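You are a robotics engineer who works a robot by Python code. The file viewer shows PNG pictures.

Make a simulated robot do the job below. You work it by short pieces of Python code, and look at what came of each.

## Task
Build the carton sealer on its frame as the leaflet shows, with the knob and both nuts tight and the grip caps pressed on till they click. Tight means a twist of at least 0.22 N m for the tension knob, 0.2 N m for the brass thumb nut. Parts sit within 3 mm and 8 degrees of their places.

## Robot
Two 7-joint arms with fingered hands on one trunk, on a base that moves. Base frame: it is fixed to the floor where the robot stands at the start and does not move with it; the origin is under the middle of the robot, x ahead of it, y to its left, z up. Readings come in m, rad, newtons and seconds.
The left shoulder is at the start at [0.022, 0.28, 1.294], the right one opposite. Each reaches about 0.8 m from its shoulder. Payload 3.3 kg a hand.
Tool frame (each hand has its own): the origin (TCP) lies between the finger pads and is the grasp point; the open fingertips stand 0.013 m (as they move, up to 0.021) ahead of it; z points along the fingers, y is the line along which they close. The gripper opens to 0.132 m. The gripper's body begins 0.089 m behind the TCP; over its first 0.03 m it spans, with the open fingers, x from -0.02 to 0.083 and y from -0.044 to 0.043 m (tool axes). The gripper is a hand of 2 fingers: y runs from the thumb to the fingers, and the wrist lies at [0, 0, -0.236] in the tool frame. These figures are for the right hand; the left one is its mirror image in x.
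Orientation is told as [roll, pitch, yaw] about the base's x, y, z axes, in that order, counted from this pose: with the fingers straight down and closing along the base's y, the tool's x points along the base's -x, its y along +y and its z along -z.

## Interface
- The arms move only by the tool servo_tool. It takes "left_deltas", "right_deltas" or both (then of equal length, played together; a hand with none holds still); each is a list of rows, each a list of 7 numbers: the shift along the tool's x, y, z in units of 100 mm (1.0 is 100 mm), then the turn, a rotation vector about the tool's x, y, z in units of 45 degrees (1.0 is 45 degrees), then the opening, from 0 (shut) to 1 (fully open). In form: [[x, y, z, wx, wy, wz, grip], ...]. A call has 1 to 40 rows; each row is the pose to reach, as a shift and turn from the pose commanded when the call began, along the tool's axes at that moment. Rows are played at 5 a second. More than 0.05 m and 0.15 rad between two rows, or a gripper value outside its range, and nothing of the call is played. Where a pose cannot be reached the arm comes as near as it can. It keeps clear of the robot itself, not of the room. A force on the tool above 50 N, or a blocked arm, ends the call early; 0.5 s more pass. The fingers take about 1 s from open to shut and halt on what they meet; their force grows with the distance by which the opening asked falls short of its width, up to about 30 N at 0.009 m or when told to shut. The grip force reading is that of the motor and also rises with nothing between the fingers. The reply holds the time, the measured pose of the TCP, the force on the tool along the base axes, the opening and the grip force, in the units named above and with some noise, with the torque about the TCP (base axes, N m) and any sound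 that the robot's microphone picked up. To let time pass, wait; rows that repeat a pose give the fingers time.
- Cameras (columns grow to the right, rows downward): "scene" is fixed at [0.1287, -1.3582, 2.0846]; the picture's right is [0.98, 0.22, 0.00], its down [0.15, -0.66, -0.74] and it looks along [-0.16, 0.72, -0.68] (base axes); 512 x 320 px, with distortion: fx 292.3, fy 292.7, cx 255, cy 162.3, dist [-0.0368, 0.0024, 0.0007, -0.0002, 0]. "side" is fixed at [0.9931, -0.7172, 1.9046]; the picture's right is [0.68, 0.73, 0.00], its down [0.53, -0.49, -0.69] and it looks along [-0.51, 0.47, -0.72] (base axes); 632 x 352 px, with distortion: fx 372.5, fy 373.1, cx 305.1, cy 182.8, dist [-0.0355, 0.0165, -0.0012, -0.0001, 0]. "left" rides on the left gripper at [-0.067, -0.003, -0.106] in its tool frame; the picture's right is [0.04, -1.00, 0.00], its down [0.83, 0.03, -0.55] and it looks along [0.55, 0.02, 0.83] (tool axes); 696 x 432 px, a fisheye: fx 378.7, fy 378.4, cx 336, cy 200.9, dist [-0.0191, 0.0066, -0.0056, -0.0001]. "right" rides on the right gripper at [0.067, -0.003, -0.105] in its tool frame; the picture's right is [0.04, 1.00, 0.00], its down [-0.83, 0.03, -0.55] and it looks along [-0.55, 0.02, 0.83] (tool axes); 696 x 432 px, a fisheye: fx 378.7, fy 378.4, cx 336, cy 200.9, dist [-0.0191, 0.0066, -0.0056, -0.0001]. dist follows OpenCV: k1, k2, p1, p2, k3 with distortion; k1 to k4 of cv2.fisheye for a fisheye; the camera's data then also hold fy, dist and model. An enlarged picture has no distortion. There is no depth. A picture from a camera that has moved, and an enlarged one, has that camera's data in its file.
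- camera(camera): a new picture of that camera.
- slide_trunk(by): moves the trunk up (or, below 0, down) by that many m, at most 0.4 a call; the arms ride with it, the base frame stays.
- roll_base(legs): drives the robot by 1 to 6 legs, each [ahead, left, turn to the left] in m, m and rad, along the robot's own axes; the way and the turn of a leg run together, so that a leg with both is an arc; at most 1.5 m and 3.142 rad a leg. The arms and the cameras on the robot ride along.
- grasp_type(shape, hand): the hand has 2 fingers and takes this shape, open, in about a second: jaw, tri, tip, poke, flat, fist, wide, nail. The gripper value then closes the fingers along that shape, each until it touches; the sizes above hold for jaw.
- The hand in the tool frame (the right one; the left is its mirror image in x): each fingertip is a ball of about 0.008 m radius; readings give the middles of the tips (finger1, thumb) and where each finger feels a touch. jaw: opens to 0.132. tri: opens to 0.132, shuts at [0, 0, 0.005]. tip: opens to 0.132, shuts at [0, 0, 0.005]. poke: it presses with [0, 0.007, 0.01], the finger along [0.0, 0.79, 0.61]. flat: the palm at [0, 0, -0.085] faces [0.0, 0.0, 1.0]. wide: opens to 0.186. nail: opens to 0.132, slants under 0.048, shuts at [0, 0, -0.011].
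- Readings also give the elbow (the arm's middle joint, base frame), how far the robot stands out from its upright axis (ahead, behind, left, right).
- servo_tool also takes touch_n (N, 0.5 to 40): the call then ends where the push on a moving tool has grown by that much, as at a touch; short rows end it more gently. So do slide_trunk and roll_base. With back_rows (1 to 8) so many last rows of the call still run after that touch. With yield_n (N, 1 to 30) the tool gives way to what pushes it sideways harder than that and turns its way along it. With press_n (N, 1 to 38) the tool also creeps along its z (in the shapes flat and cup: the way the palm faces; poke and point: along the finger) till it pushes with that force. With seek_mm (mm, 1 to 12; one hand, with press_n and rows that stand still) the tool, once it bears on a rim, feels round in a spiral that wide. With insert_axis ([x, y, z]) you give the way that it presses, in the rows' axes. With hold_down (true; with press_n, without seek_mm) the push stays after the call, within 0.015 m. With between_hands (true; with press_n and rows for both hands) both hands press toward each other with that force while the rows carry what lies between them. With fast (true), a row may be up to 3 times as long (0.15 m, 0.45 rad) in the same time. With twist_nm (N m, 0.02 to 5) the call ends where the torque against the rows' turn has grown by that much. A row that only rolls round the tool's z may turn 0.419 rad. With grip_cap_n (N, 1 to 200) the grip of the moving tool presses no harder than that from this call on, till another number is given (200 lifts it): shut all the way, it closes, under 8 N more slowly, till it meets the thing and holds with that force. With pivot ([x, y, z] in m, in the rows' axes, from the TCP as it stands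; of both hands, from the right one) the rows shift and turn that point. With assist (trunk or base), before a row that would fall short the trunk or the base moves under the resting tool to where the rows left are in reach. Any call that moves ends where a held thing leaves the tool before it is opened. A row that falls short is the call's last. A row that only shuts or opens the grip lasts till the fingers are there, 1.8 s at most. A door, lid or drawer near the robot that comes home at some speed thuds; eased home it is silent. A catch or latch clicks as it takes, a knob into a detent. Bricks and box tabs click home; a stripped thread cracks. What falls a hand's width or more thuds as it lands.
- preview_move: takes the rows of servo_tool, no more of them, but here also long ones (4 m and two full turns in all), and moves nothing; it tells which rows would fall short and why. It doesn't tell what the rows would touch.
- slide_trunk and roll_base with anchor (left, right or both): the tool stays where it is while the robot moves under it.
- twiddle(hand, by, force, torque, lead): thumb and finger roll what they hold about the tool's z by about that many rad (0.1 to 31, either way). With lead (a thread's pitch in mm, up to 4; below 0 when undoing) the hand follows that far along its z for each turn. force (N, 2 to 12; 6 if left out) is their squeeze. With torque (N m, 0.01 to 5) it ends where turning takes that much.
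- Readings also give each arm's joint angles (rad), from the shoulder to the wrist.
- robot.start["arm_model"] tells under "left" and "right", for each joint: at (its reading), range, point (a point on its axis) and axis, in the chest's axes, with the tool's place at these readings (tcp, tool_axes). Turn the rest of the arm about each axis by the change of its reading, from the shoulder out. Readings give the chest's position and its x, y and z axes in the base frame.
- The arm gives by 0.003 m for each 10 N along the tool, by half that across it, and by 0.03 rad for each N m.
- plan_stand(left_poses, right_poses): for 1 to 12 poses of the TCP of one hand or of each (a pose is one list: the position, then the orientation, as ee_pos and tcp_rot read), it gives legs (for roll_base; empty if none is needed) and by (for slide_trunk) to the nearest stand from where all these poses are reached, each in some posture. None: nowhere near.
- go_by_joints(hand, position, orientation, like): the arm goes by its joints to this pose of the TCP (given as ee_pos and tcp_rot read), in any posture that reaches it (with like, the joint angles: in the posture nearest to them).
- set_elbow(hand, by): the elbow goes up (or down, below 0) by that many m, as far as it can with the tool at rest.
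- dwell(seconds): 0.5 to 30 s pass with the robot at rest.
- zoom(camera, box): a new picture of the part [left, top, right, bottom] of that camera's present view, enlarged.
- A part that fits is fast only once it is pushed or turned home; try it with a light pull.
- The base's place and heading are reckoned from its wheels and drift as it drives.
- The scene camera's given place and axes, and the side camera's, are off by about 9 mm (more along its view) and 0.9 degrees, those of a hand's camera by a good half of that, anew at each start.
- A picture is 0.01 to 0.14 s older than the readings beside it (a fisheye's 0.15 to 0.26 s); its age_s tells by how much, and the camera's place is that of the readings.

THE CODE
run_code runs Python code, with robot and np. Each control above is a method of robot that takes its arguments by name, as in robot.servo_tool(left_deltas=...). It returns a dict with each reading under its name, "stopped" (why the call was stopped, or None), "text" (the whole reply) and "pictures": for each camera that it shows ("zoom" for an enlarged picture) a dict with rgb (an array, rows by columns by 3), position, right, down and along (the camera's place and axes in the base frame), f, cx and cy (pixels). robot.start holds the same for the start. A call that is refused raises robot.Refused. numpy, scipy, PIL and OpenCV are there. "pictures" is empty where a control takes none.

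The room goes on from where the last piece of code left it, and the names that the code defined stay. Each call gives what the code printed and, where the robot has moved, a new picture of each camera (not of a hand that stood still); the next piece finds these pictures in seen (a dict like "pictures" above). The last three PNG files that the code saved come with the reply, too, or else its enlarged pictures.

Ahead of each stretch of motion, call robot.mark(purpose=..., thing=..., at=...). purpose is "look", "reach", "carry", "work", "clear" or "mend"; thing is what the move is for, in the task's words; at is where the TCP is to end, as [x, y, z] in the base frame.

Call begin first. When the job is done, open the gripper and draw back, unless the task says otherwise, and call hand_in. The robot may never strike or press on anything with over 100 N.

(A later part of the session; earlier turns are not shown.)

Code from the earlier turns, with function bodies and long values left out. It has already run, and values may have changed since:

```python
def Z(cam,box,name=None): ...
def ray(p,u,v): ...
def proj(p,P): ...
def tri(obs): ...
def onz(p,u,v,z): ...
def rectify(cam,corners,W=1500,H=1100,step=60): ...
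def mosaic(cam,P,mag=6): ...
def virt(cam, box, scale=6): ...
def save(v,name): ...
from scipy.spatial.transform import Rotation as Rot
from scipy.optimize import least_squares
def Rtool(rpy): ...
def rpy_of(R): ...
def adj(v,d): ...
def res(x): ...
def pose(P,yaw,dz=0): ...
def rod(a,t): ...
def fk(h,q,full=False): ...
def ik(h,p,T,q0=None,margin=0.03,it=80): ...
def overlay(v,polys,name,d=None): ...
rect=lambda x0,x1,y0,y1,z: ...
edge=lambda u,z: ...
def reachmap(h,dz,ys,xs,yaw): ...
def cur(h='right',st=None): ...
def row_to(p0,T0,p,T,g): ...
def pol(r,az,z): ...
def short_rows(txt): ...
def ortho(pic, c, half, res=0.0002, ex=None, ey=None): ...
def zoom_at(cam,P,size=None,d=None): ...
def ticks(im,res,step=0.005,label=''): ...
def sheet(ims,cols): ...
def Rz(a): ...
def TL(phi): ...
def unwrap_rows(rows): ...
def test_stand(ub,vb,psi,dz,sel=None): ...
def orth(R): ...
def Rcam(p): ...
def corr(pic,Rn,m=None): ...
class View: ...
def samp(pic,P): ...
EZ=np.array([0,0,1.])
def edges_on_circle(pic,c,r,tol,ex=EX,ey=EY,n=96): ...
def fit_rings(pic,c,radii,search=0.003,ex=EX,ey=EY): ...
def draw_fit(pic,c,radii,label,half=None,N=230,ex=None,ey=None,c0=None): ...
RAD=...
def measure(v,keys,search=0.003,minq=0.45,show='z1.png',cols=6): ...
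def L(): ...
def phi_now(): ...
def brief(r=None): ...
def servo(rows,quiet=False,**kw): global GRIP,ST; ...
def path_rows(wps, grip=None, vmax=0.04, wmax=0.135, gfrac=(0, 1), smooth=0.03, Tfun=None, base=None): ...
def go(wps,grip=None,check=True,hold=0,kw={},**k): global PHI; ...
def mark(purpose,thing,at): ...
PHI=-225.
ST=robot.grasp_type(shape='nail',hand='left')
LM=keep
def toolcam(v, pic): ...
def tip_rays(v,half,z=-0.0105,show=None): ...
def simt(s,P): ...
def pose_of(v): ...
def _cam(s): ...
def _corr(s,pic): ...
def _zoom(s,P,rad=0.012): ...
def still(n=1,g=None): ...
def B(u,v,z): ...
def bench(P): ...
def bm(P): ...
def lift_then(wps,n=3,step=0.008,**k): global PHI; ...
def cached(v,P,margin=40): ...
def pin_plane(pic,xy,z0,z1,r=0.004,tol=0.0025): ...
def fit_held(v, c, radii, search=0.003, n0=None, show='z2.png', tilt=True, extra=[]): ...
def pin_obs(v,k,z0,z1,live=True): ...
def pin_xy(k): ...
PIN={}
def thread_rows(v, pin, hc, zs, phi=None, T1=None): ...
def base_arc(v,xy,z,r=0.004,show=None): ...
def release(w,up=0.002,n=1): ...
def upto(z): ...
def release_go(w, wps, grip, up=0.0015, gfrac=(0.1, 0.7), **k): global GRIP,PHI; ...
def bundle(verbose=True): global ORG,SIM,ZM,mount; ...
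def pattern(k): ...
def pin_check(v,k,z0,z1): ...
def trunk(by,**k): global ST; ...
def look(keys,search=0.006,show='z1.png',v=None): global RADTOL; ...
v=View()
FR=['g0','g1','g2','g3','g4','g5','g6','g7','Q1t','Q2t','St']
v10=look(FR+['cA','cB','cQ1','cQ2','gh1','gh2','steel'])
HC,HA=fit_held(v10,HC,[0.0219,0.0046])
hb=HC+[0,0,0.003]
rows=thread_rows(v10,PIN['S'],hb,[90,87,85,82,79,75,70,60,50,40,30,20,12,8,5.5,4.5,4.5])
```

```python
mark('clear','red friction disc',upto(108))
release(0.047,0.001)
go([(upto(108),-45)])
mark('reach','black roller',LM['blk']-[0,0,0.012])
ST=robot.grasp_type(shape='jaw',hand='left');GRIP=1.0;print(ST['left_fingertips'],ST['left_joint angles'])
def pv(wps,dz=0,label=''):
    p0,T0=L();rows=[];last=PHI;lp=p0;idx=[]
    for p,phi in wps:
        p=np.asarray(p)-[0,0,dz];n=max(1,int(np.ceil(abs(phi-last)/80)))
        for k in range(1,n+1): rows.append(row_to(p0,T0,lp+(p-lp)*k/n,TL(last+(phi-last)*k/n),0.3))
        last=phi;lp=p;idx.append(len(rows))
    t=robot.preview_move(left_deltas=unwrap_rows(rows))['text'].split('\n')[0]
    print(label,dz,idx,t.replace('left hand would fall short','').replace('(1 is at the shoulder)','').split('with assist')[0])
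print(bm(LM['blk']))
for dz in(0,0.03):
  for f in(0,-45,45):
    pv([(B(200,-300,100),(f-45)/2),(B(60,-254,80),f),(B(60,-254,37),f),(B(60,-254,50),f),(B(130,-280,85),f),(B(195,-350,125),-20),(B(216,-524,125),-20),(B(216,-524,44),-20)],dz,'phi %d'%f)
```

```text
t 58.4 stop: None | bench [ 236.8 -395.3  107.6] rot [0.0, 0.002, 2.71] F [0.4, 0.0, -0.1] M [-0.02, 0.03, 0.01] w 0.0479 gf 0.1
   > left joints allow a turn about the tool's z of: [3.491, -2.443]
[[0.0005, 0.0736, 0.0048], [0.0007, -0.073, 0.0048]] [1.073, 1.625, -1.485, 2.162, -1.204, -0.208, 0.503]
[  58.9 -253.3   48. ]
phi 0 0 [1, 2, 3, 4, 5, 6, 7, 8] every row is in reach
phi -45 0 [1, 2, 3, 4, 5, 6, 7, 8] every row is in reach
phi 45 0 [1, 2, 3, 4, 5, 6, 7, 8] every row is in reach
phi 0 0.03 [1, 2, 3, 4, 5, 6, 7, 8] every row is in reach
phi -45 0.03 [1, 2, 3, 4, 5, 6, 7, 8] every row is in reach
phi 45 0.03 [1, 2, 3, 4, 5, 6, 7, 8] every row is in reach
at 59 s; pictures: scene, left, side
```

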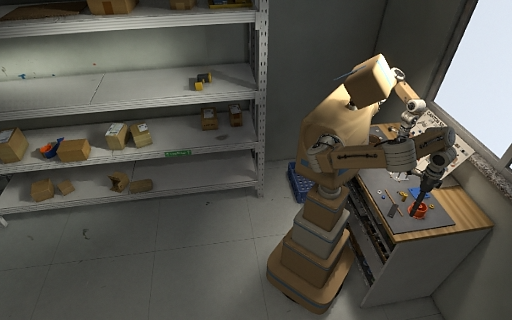

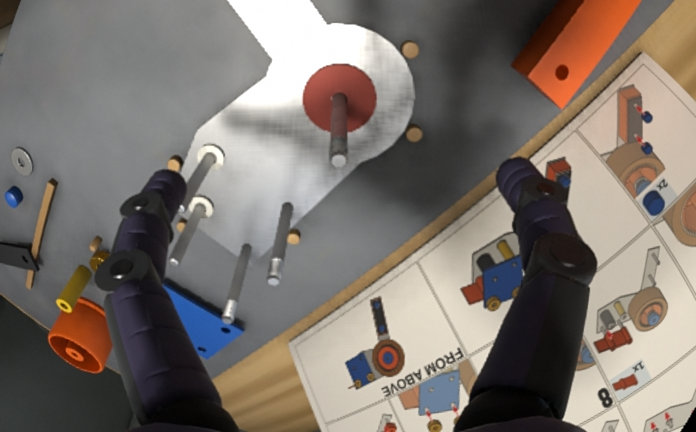

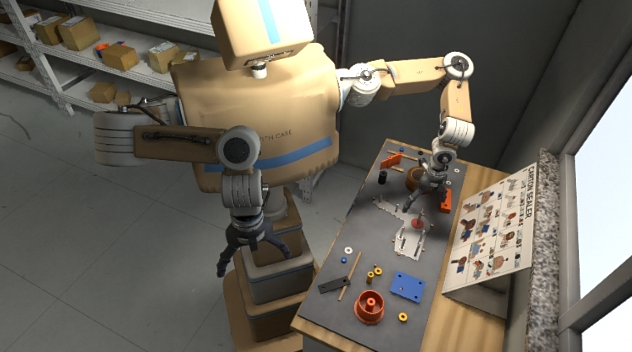

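```python
go([(B(200,-310,108),-35),(B(70,-258,84),-20),(LM['blk']+[0,0,0.022],-20)],grip=0.046/0.132,gfrac=(0,0.7),hold=1)
print(ST['left_fingertips'])
RAD['shE']=RAD['shM']=[.0045];RAD['knob']=[.0043];RAD['disc']=[.0219,.0046]
v11=look(['blk','shE','shM','g0','g1','g2','g3','g4','g5','St','gh1','gh2','tape','knob'])
p,T=pose_of(v11);print(T.T@(LM['blk']-p)*1000,bm(LM['blk']))
```

```text
t 61.9 stop: None | bench [  57.6 -255.6   70.3] rot [0.0, 0.0, -3.13] F [0.3, 0.3, -0.1] M [0.02, 0.0, 0.02] w 0.0451 gf 0.1
   > left joints allow a turn about the tool's z of: [3.142, -2.793]
[[0.0, 0.0303, 0.0064], [-0.0001, -0.0322, 0.0041]]
rms 0.49 mount [-2.5  0.1 -6.9 -1.8 -6.8 -7. ] view d [-0.7 -0.5  0.2  0.7  0.9  0.1] last obs {'blk': 0.2, 'shE': 0.3, 'shM': 0.1, 'g1': 0.3, 'g3': 0.5, 'g4': 0.2, 'gh2': 0.3, 'tape': 0.3, 'knob': 0.5}
[-0.5782 -2.832  24.0791] [  58.7 -253.    47.8]
at 62 s; pictures: scene, left, side, z1.png
```

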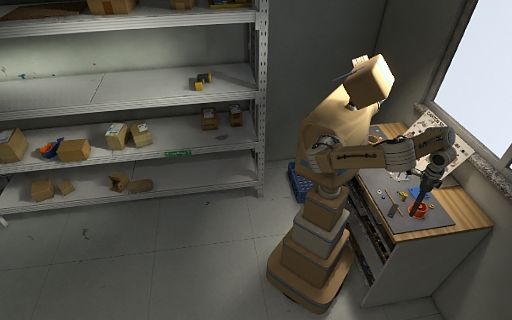

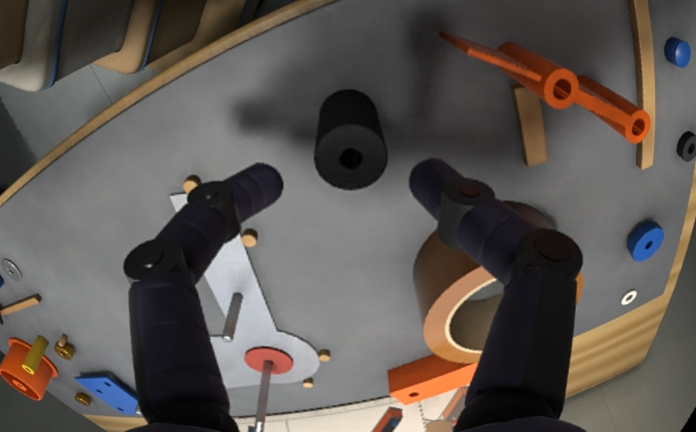

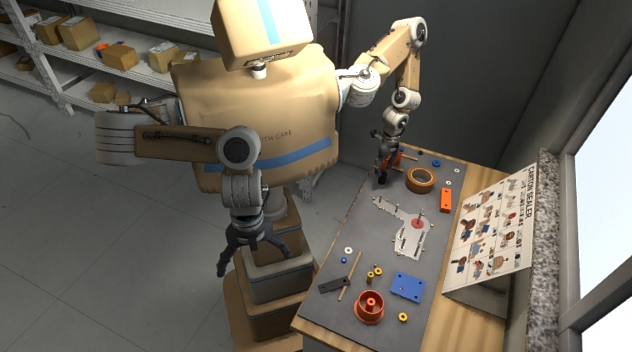

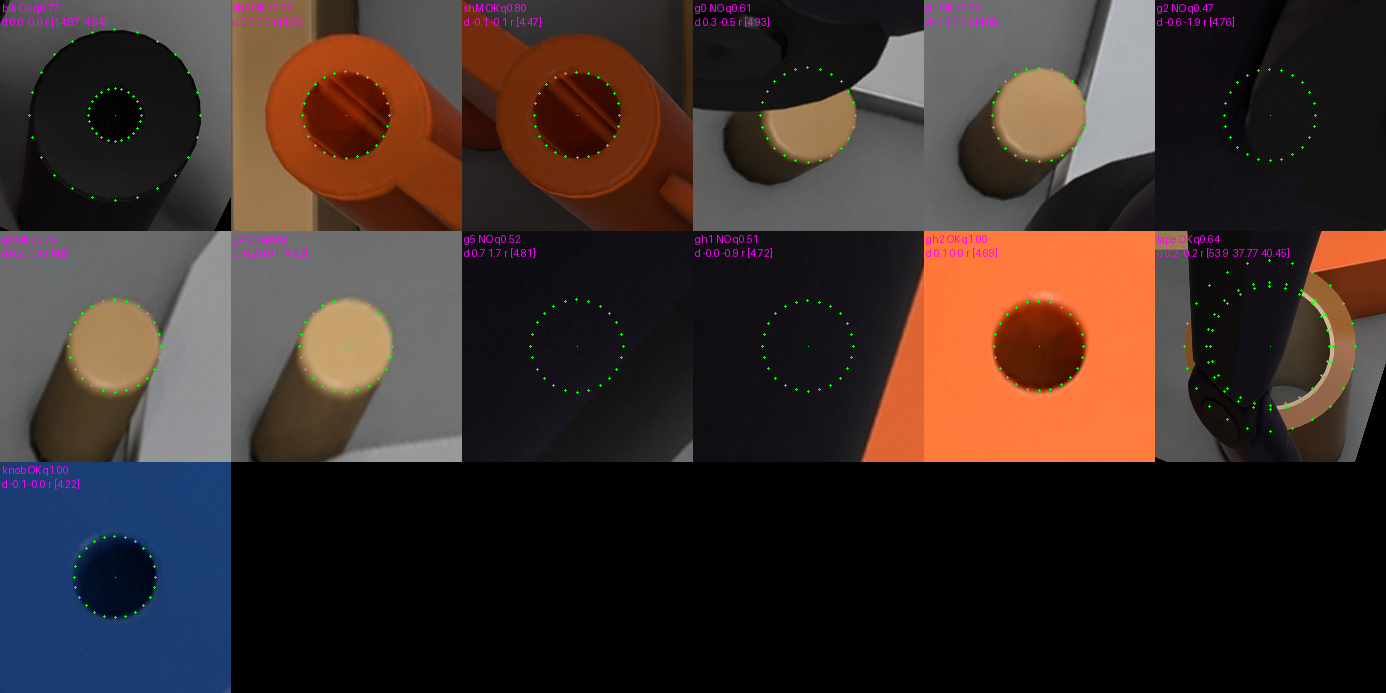

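```python
def descend(v,P,tool_pt,phi=None,vmax=0.015,pre=0.012,**k):
    phi=PHI if phi is None else phi
    tg=np.asarray(P)-TL(phi)@np.array(tool_pt)
    go([(tg+[0,0,pre],phi),(tg,phi)],base=pose_of(v),vmax=vmax,smooth=0.006,hold=1,**k)
descend(v11,LM['blk'],[0,-0.0008,-0.007],pre=0.02)
servo(still(2,0.0),grip_cap_n=12);print(ST['left_fingertips'])
mark('carry','black roller',LM['Bb']+[0,0,0.044])
lift_then([(B(70,-256,70),-20),(B(140,-285,105),-20),(B(185,-370,126),-20),(B(200,-470,126),-20),(PIN['B']+[0,0,0.041+0.014],-20)],n=2)
v12=look(FR+['cQ1','cA','cB','cQ2','nut1','nut2','brass','hub','gh2'])
HC,HA=fit_held(v12,[0,-0.001,-0.007],[0.0149,0.00455])
```

```text
t 63.2 stop: None | bench [  58.4 -253.3   41. ] rot [-0.002, -0.002, -3.13] F [0.5, 0.3, -0.3] M [0.02, 0.01, -0.01] w 0.0451 gf 0.0
   > left joints allow a turn about the tool's z of: [3.142, -2.967]
t 64.7 stop: None | bench [  58.5 -253.4   41.1] rot [0.0, 0.0, -3.13] F [0.4, 0.6, -0.8] M [-0.02, 0.02, -0.01] w 0.0266 gf 9.6
   > left_mean force: [-0.08, -0.05, 0.23]
   > left_touch: [[-0.001, 0.0153, 0.0052], [-0.0007, -0.0149, 0.0046]]
   > right_mean force: [-0.08, -0.04, -0.04]
   > left joints allow a turn about the tool's z of: [3.142, -2.967]
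[[0.0, 0.0203, 0.0049], [-0.0005, -0.0213, 0.0041]]
t 67.9 stop: None | bench [ 215.7 -521.2  120.4] rot [-0.002, -0.002, -3.13] F [0.2, 1.0, -0.3] M [0.03, 0.0, 0.01] w 0.0261 gf 5.6
   > left_touch: [[-0.0023, 0.0143, 0.005], [-0.0012, -0.0158, 0.0052]]
   > left joints allow a turn about the tool's z of: [4.363, -1.571]
rms 0.48 mount [-2.6  0.1 -6.9 -1.9 -6.6 -6.9] view d [ 0.8 -1.1 -0.5  0.7  0.1  0.3] last obs {'g3': 0.2, 'g4': 0.2, 'g5': 0.0, 'g7': 0.3, 'St': 0.4, 'cQ1': 0.3, 'cA': 0.4, 'cB': 0.3, 'nut1': 1.3, 'nut2': 0.6, 'brass': 0.2, 'hub': 0.4, 'gh2': 0.4}
held centre (tool mm) [-1.46 -0.21 -6.14] tilt deg [-0.2  0.1] edge 0.008 q 0.81
at 68 s; pictures: scene, left, side, z1.png, z2.png
```

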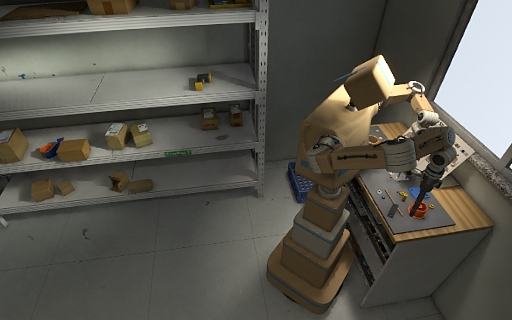

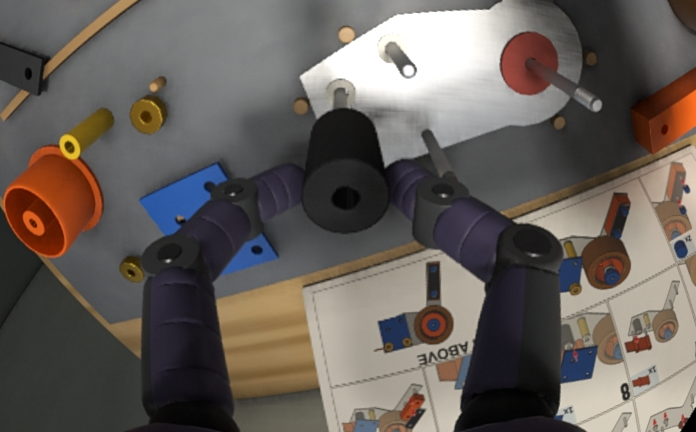

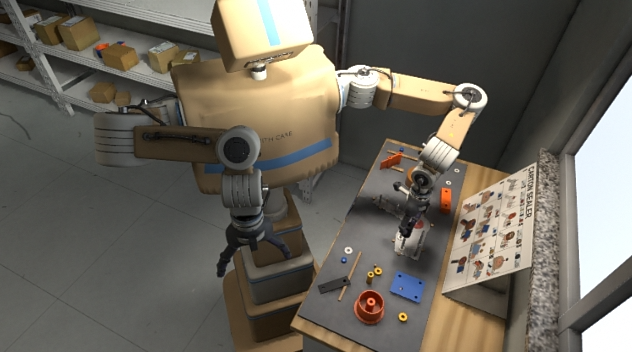

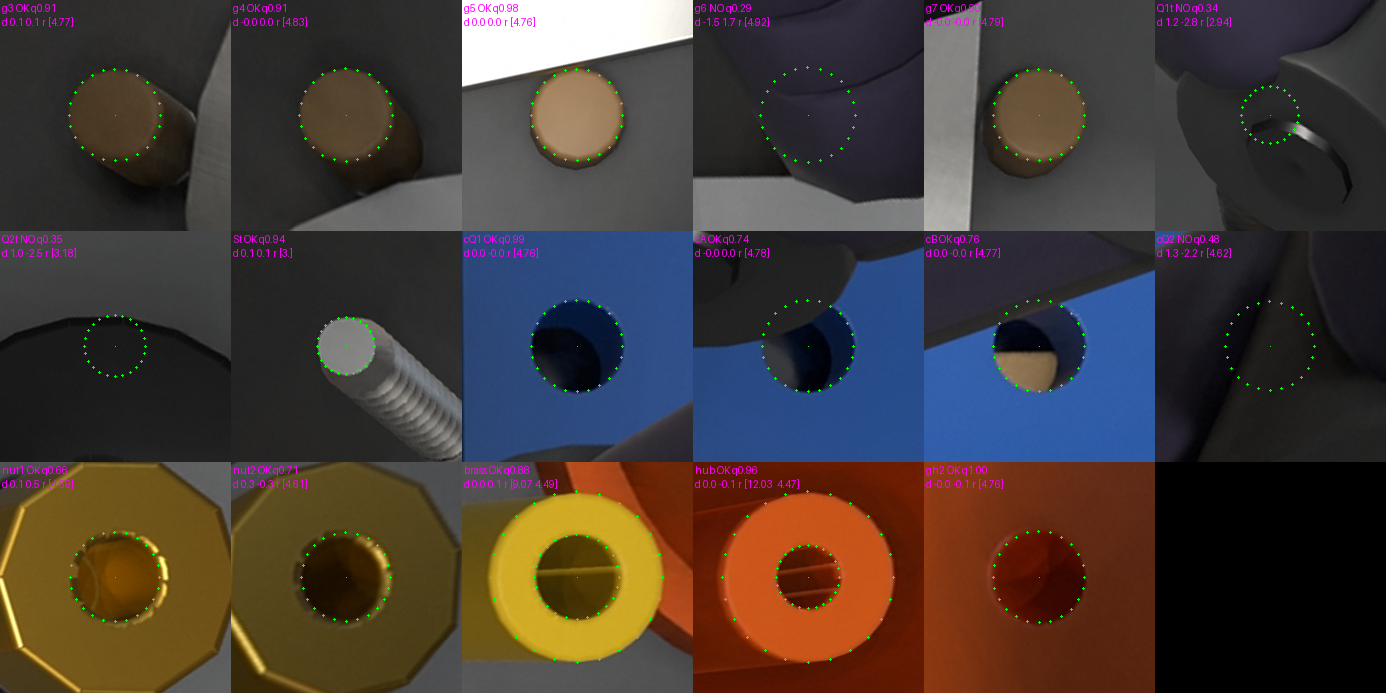

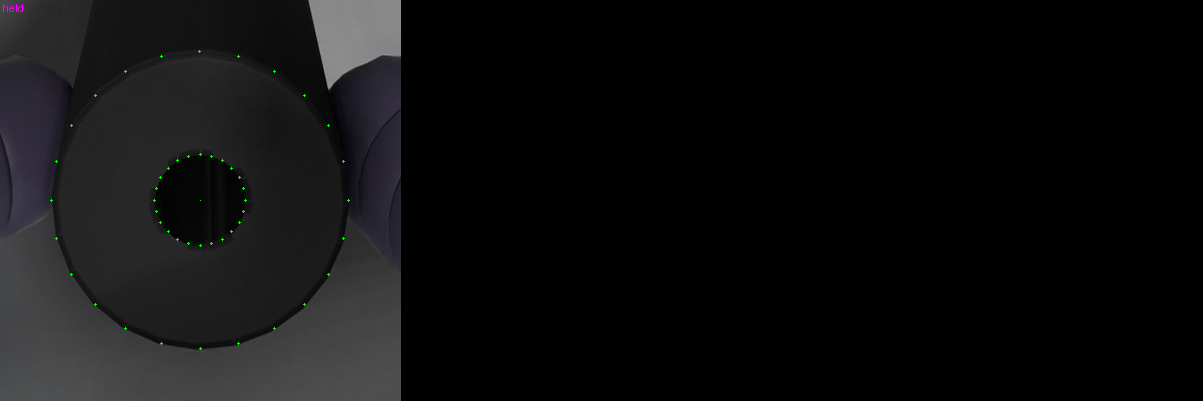

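```python
def held_bottom(v,c,r,show='z2.png',minc=0.15):
    p,T=pose_of(v);cw=p+T@np.asarray(c);pic=v.zoom(cw,r+0.004)
    d=pic['position']-cw;d-=T[:,2]*(d@T[:,2]);d/=np.linalg.norm(d);e=np.cross(T[:,2],d)
    for tol in(0.003,0.0008,0.0004):
        a,rr,ok,w=edges_on_circle(pic,cw,r,tol,d,e,n=144);ok&=np.cos(a)>minc
        P=np.stack([rr*np.cos(a),rr*np.sin(a)],1)[ok]
        f=least_squares(lambda x:np.linalg.norm(P-x,axis=1)-r,[0,0],loss='cauchy',f_scale=0.0001,x_scale=0.001);cw=cw+d*f.x[0]+e*f.x[1]
    c=T.T@(cw-p);print('bottom centre (tool mm)',np.round(c*1000,2),'inliers',np.round(np.mean(np.abs(f.fun)<0.00015),2))
    if show: save(draw_fit(pic,cw,[r],'bottom',N=400,ex=-T[:,1],ey=-T[:,0]),show)
    return c
hb=held_bottom(v12,HC+[0,0,0.0478],0.0149,minc=0.4)
assert np.linalg.norm((hb-HC)[:2])<0.0012
hb[:2]=(hb[:2]*0.6+HC[:2]*0.4)
rows=thread_rows(v12,PIN['B'],hb,[71,68,66,63,60,56,50,40,30,20,12,8,6.5,5.5,5.5])
servo(rows,touch_n=3)
save(Z('left',[250,90,440,280]),'z1.png')
```

```text
bottom centre (tool mm) [-1.26 -0.08 41.66] inliers 1.0
now off (u,v,z) [-0.95  1.8  14.31]
t 71.9 stop: None | bench [ 217.5 -523.7   46.3] rot [0.007, 0.01, -3.132] F [0.2, -0.7, 2.2] M [-0.03, 0.03, -0.01] w 0.0263 gf 5.3
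   > left_touch: [[-0.0019, 0.0151, 0.0045], [-0.0021, -0.0151, 0.0042]]
   > left joints allow a turn about the tool's z of: [4.363, -1.745]
at 72 s; pictures: scene, left, side, z2.png, z1.png
```

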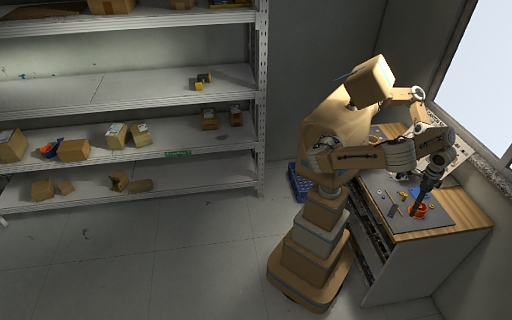

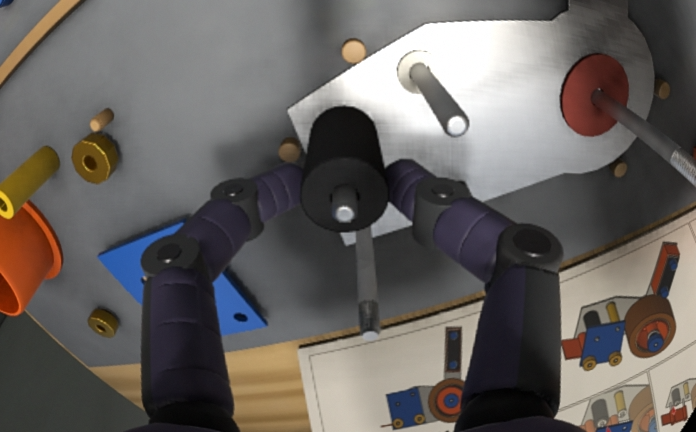

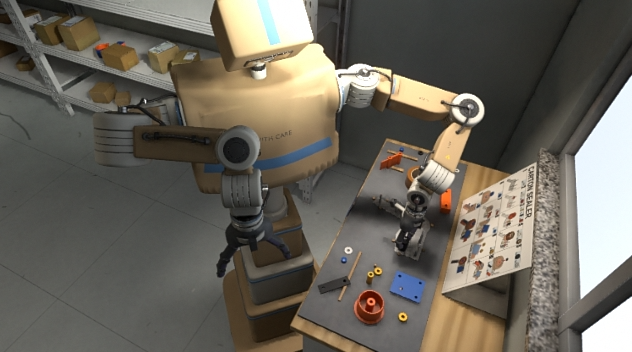

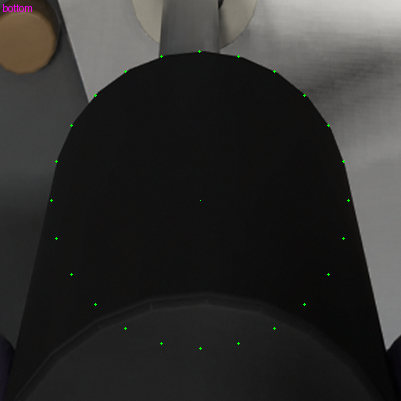

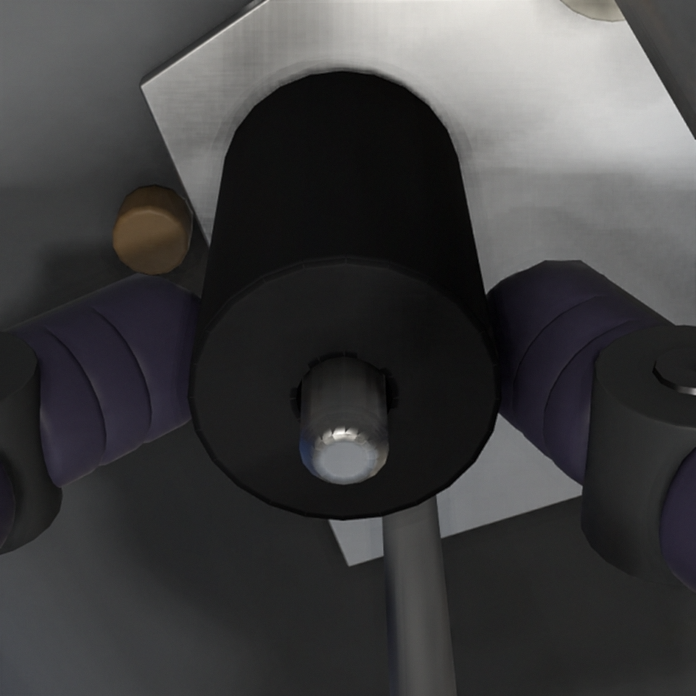

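```python
mark('clear','black roller',upto(95))
release(0.040,0.0)
mark('reach','brass roller',LM['brass']-[0,0,0.007])
go([(upto(100),-20),(B(175,-640,95),-38),(LM['brass']+[0,0,0.024],-45)],grip=0.034/0.132,gfrac=(0.3,0.9),hold=1)
v13=look(['brass','hub','nut1','nut2','cA','cB','cQ1','cQ2','bp1','bp2','steel'])
p,T=pose_of(v13);print(T.T@(LM['brass']-p)*1000,bm(LM['brass']))
```

```text
t 75.5 stop: None | bench [ 161.5 -689.1   72.3] rot [0.003, -0.005, 2.725] F [0.3, 0.4, 0.9] M [0.0, 0.02, 0.01] w 0.034 gf 0.0
   > left joints allow a turn about the tool's z of: [4.363, -1.745]
rms 0.48 mount [-2.6  0.1 -6.8 -1.8 -6.8 -7. ] view d [ 0.  -0.6 -0.6 -0.4  0.7  0.5] last obs {'brass': 0.1, 'hub': 0.4, 'cA': 0.1, 'cQ1': 0.1, 'bp1': 0.2}
[-2.1886  0.5031 23.9074] [ 159.4 -687.7   48.3]
at 76 s; pictures: scene, left, side, z1.png
```

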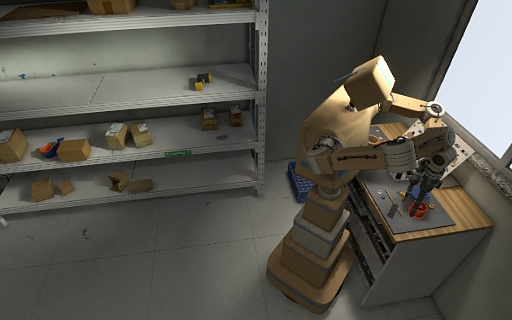

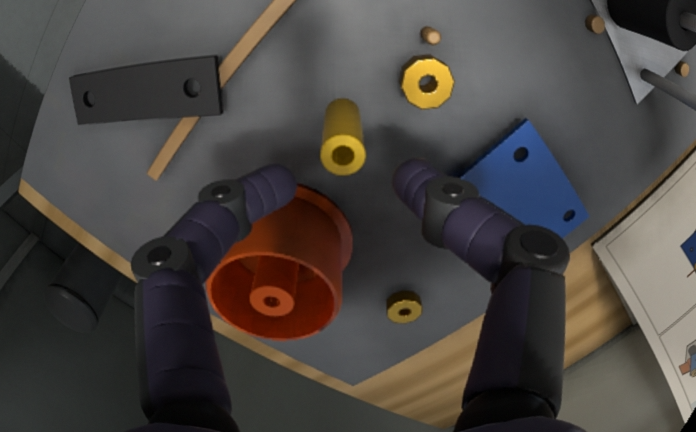

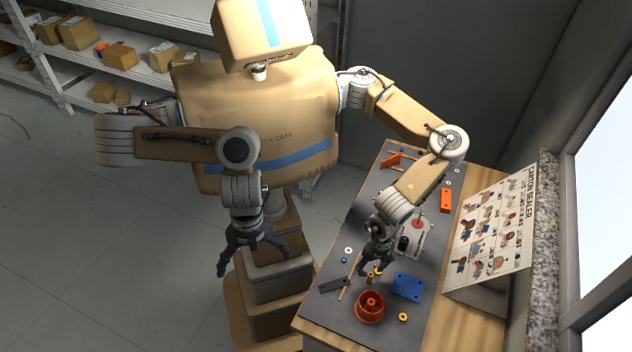

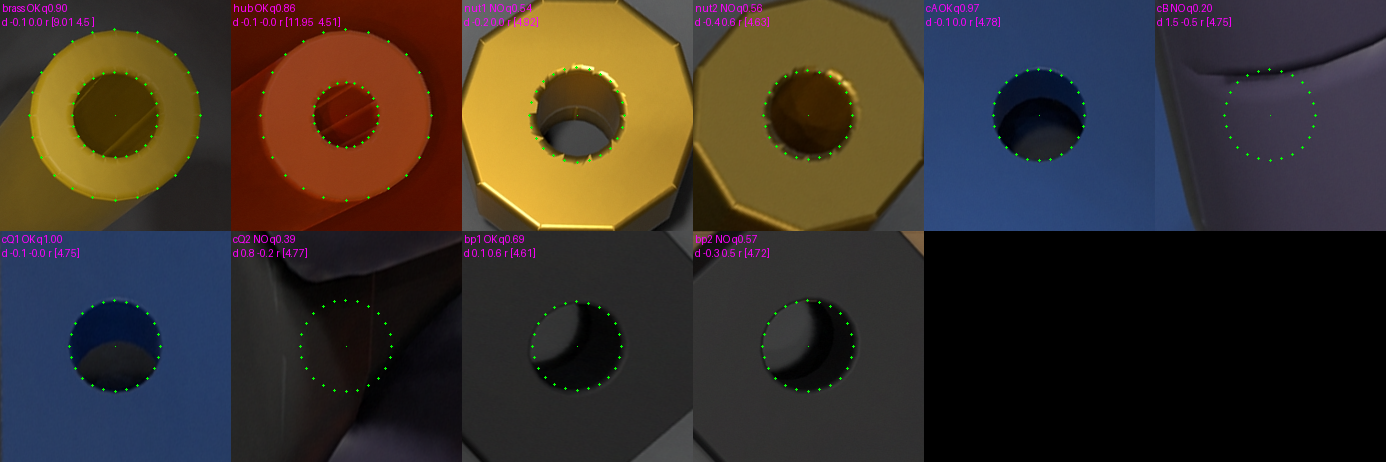

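```python
descend(v13,LM['brass'],[0,-0.0005,-0.007],pre=0.02)
v=View();c,a=fit_held(v,[0,-0.0005,-0.007],[0.009,0.0045],show=None,tilt=False)
fix=[c[0]*10,(c[1]+0.0005)*10] if abs(c[0])>0.0007 else [0,0]
servo([fix+[0,0,0,0,0.0]]*2,grip_cap_n=10);print(ST['left_fingertips'])
mark('carry','brass roller',LM['Ab']+[0,0,0.044])
lift_then([(B(160,-680,105),-45),(B(180,-560,126),-45),(PIN['A']+[0,0,0.041+0.018],-45),(PIN['A']+[0,0,0.041+0.013],-45)],n=2,smooth=0.02)
v14=look(FR+['cQ1','cA','cB','cQ2','hub','gh2','steel'])
HC,HA=fit_held(v14,[0,-0.001,-0.007],[0.009,0.0045])
hb=held_bottom(v14,HC+[0,0,0.048],0.009,minc=0.3,show='z3.png')
```

```text
t 76.8 stop: None | bench [ 158.7 -684.9   39.2] rot [-0.008, 0.003, 2.707] F [-0.9, 0.7, -0.3] M [0.02, 0.02, -0.03] w 0.034 gf 0.1
   > left joints allow a turn about the tool's z of: [4.363, -1.92]
held centre (tool mm) [ 1.9   1.23 -5.93] tilt deg [-0. -0.] edge -0.04 q 0.81
t 77.7 stop: None | bench [ 157.1 -688.7   41.7] rot [-0.005, 0.005, 2.706] F [-0.8, 0.2, -0.1] M [-0.02, 0.01, -0.02] w 0.0138 gf 3.6
   > left_touch: [[0.0001, 0.0097, 0.0056], [0.0004, -0.0083, 0.0042]]
   > left joints allow a turn about the tool's z of: [4.363, -1.92]
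[[0.0, 0.0172, 0.0073], [0.0001, -0.0148, 0.0053]]
t 81.0 stop: None | bench [ 199.4 -482.   117.4] rot [-0.003, -0.005, 2.724] F [-0.1, 0.6, -0.9] M [-0.03, 0.02, 0.0] w 0.0152 gf 10.1
   > left_touch: [[0.0018, 0.0105, 0.004], [-0.0005, -0.0079, 0.0043]]
   > left joints allow a turn about the tool's z of: [3.84, -1.92]
rms 0.48 mount [-2.6  0.  -6.9 -2.1 -6.8 -7. ] view d [ 0.2  0.6  1.6 -1.2 -1.8 -0.4] last obs {'g3': 0.4, 'g5': 0.2, 'Q2t': 0.3, 'St': 0.6, 'cQ1': 0.1, 'cA': 0.4, 'cB': 0.2, 'cQ2': 0.3, 'hub': 0.5, 'gh2': 0.2, 'steel': 0.5}
held centre (tool mm) [ 0.07  1.7  -8.42] tilt deg [ 1.2 -0.3] edge -0.056 q 0.85
bottom centre (tool mm) [ 0.28  0.73 39.58] inliers 0.93
at 81 s; pictures: scene, left, side, z1.png, z2.png, z3.png
```

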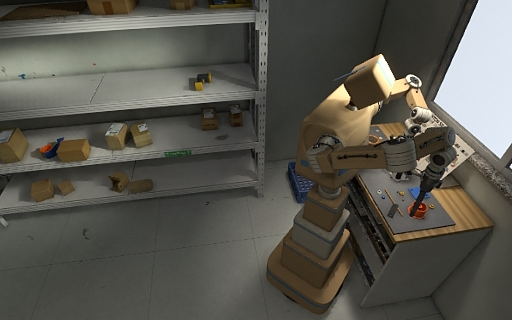

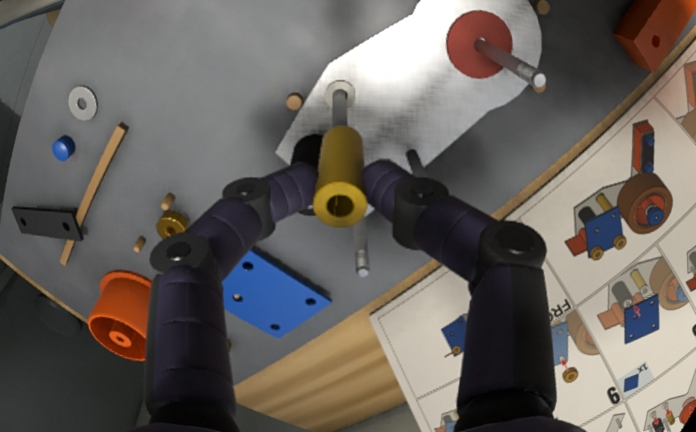

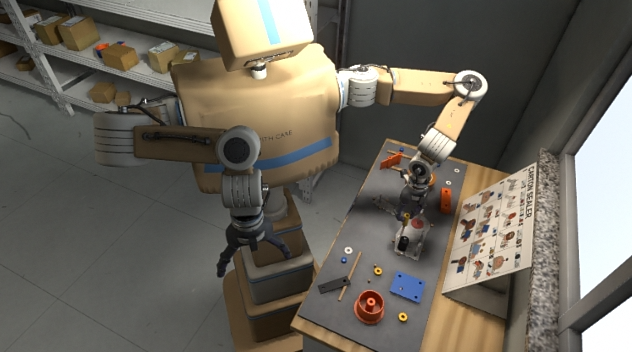

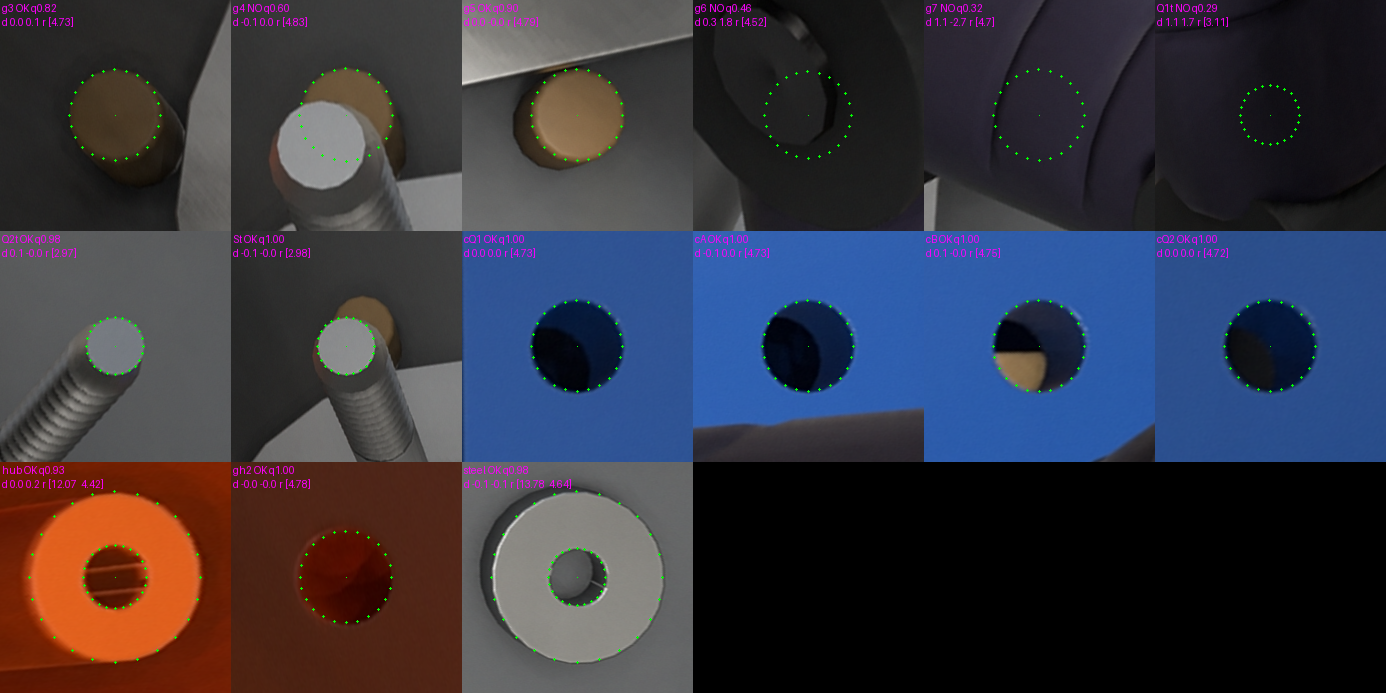

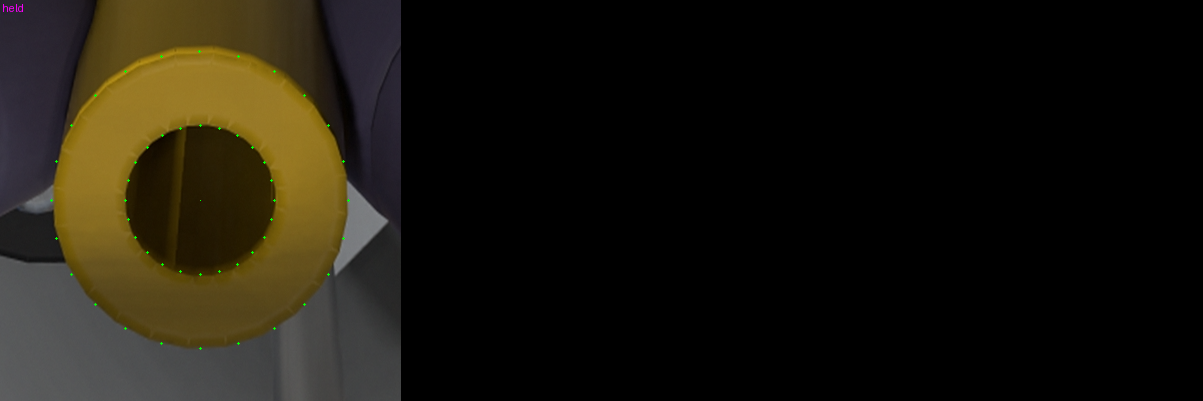

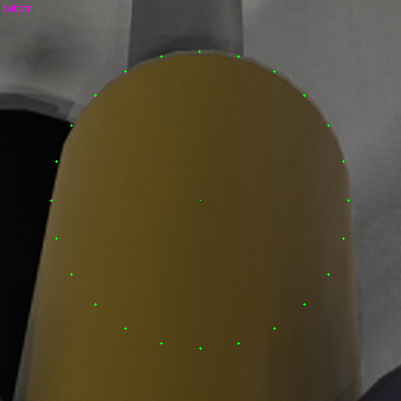

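```python
def level(axis,phi=None):
    a=np.asarray(axis)/np.linalg.norm(axis);w=np.cross(a,EZ)
    return TL(PHI if phi is None else phi)@Rot.from_rotvec(w).as_matrix()
T1=level(hb-HC)
rows=thread_rows(v14,PIN['A'],hb,[71,68,66,63,60,56,50,40,30,20,12,8,6.5,5.5,5.5],T1=T1)
servo(rows,touch_n=3)
save(Z('left',[250,90,440,280]),'z1.png')
```

```text
now off (u,v,z) [ 0.83  0.44 13.12]
t 85.0 stop: None | bench [ 199.6 -481.    45. ] rot [0.026, -0.004, 2.71] F [-0.1, 0.7, 0.4] M [-0.01, -0.01, 0.0] w 0.0152 gf 9.7
   > left_touch: [[0.0013, 0.0102, 0.0043], [-0.0011, -0.0091, 0.0041]]
   > left joints allow a turn about the tool's z of: [3.84, -2.269]
at 85 s; pictures: scene, left, side, z1.png
```

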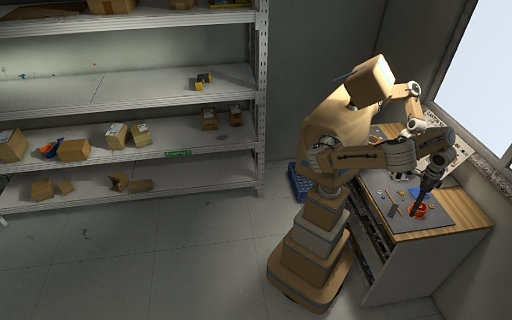

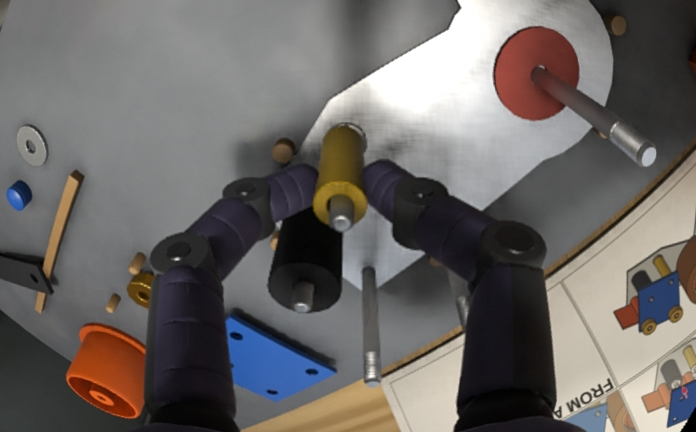

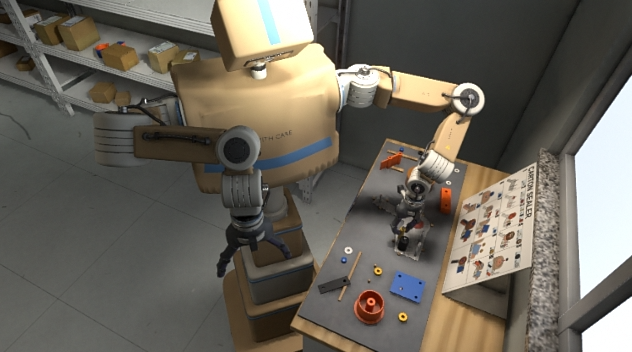

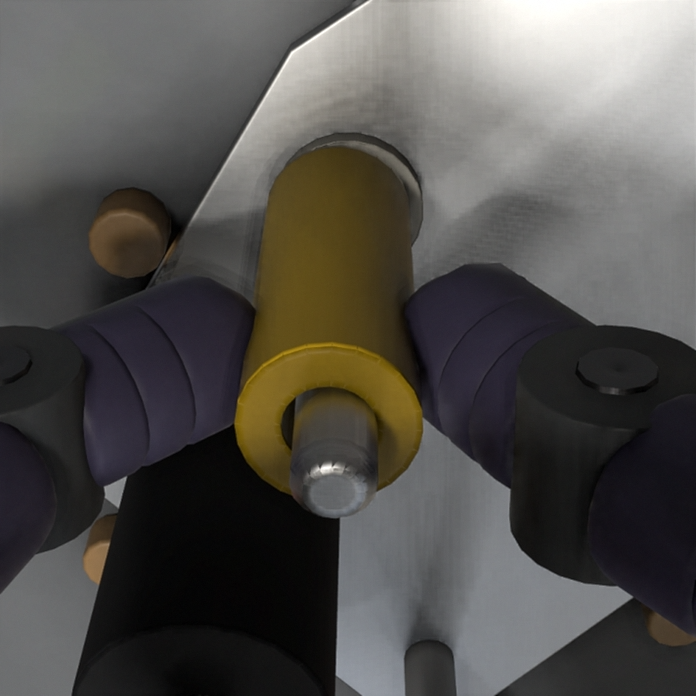

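```python
mark('clear','brass roller',upto(95))
release(0.028,0.0)
mark('reach','hub',LM['hub']-[0,0,0.008])
go([(upto(100),-45),(B(190,-700,98),-50),(LM['hub']+[0,0,0.024],-50)],grip=0.09/0.132,gfrac=(0.25,0.9),hold=1)
RAD['hub']=[.012,.0045]
v15=look(['hub','nut1','nut2','cA','cB','cQ1','cQ2','bp1','bp2'])
p,T=pose_of(v15);print(T.T@(LM['hub']-p)*1000,bm(LM['hub']))
z=v15.zoom(LM['hub'],0.04);c,r,q=fit_rings(z,LM['hub'],[0.0355,0.0335],0.001);print(bm(c),r,q);save(draw_fit(z,c,r,'hub',N=500),'z2.png')
```

```text
t 89.4 stop: None | bench [ 191.6 -773.4   74.6] rot [-0.002, 0.001, 2.627] F [0.7, 0.8, 1.4] M [-0.02, -0.01, 0.01] w 0.0864 gf 0.1
   > left joints allow a turn about the tool's z of: [4.189, -2.269]
rms 0.48 mount [-2.6  0.  -7.  -2.  -6.4 -7.3] view d [-0.7  0.4  1.   0.5 -0.1  0.4] last obs {'hub': 0.1, 'cB': 0.4, 'cQ1': 0.2, 'cQ2': 0.3}
[-1.6282  1.7197 23.7755] [ 190.1 -773.5   52.4]
[ 190.  -773.5   52.4] [0.0354 0.0333] 0.9270833333333334
at 89 s; pictures: scene, left, side, z1.png, z2.png
```

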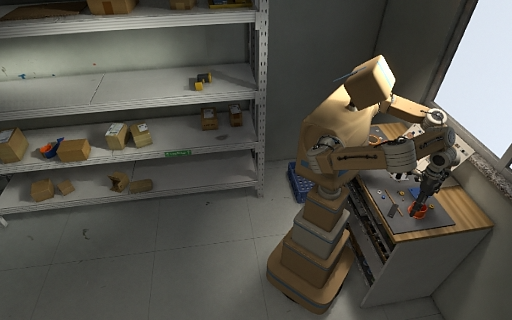

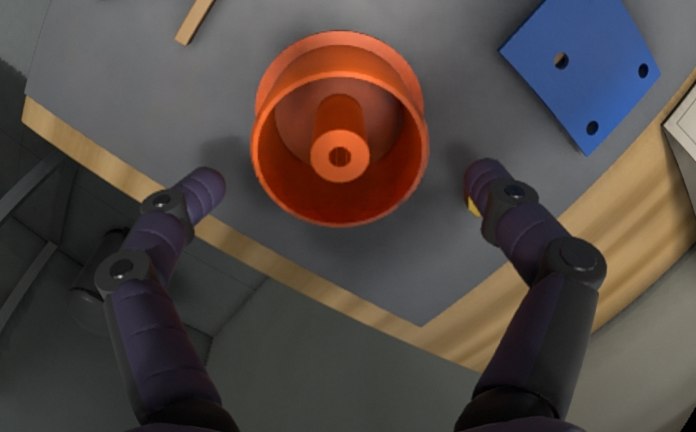

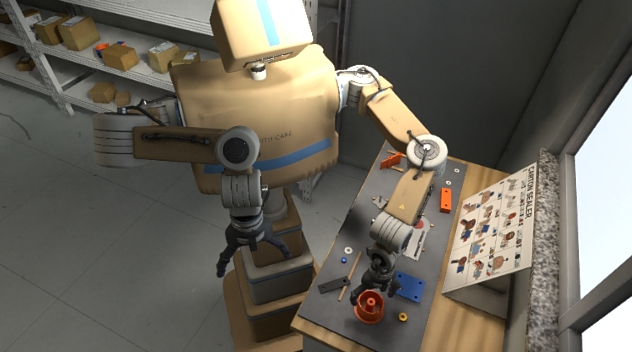

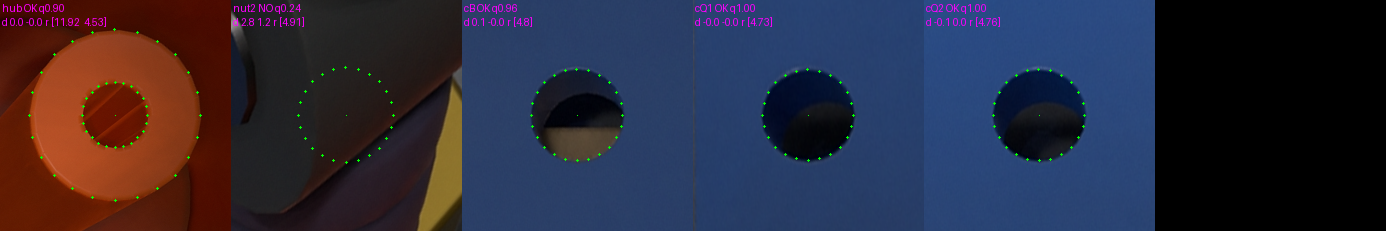

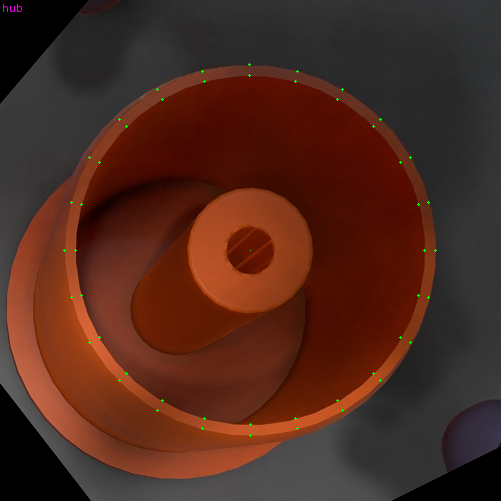

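```python
descend(v15,LM['hub'],[0,-0.0005,-0.009],pre=0.02)
v=View();c,a=fit_held(v,[0,-0.0005,-0.009],[0.0354,0.0333],show=None,tilt=False)
fix=[c[0]*10,(c[1]+0.0005)*10] if np.hypot(c[0],c[1]+0.0005)>0.0012 else [0,0]
servo([fix+[0,0,0,0,0.0]]*3,grip_cap_n=14);print(ST['left_fingertips'])
mark('carry','hub',LM['Sb']+[0,0,0.046])
lift_then([(B(192,-765,120),-50),(B(215,-640,143),-50),(PIN['S']+[0,0,0.060],-50),(PIN['S']+[0,0,0.055],-50)],n=3,smooth=0.02)
v16=look(FR+['cQ1','cA','cB','cQ2','gh1','gh2','steel','W3'])
HC,HA=fit_held(v16,[0,-0.001,-0.009],[0.0354,0.0333])
c2,a2=fit_held(v16,HC,[0.01195,0.0045],show=None,n0=HA,tilt=False)
```

```text
t 90.9 stop: None | bench [ 187.3 -774.1   43. ] rot [-0.003, 0.001, 2.627] F [0.1, 0.1, -0.3] M [-0.03, 0.04, 0.02] w 0.0864 gf 0.1
   > left joints allow a turn about the tool's z of: [4.189, -2.269]
held centre (tool mm) [ 0.28 -2.09 -9.07] tilt deg [-0.  0.] edge -0.021 q 0.93
t 92.0 stop: None | bench [ 188.1 -774.    44. ] rot [-0.002, 0.001, 2.627] F [-0.1, -0.1, 0.4] M [0.04, -0.01, 0.01] w 0.0716 gf 2.7
   > left_mean force: [-0.16, -0.32, -0.32]
   > left_touch: [[-0.0009, 0.0357, 0.0045], [0.0015, -0.0375, 0.0054]]
   > right_mean force: [0.02, -0.1, -0.3]
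   > left joints allow a turn about the tool's z of: [4.189, -2.269]
[[0.0001, 0.0435, 0.0054], [-0.0002, -0.0445, 0.0057]]
t 96.2 stop: None | bench [ 236.4 -395.5  137.4] rot [-0.002, 0.0, 2.636] F [0.1, 0.1, -1.0] M [0.0, 0.04, 0.01] w 0.0669 gf 14.6
   > left_touch: [[-0.0002, 0.0354, 0.0053], [0.0011, -0.0388, 0.004]]
   > left joints allow a turn about the tool's z of: [3.316, -2.443]
rms 0.47 mount [-2.6  0.  -7.1 -2.  -6.5 -7.3] view d [-0.9  1.   0.2 -0.8  0.4  0. ] last obs {'g3': 0.6, 'g5': 0.4, 'Q2t': 0.5, 'cQ1': 0.2, 'cA': 0.2, 'cB': 0.9, 'cQ2': 0.7, 'gh2': 0.3, 'steel': 0.4}
held centre (tool mm) [-0.05 -1.78 -8.63] tilt deg [-0.4 -0.2] edge -0.024 q 0.97
held centre (tool mm) [-0.21 -1.8  -8.98] tilt deg [-0.4 -0.2] edge -0.029 q 0.9
at 96 s; pictures: scene, left, side, z1.png, z2.png
```

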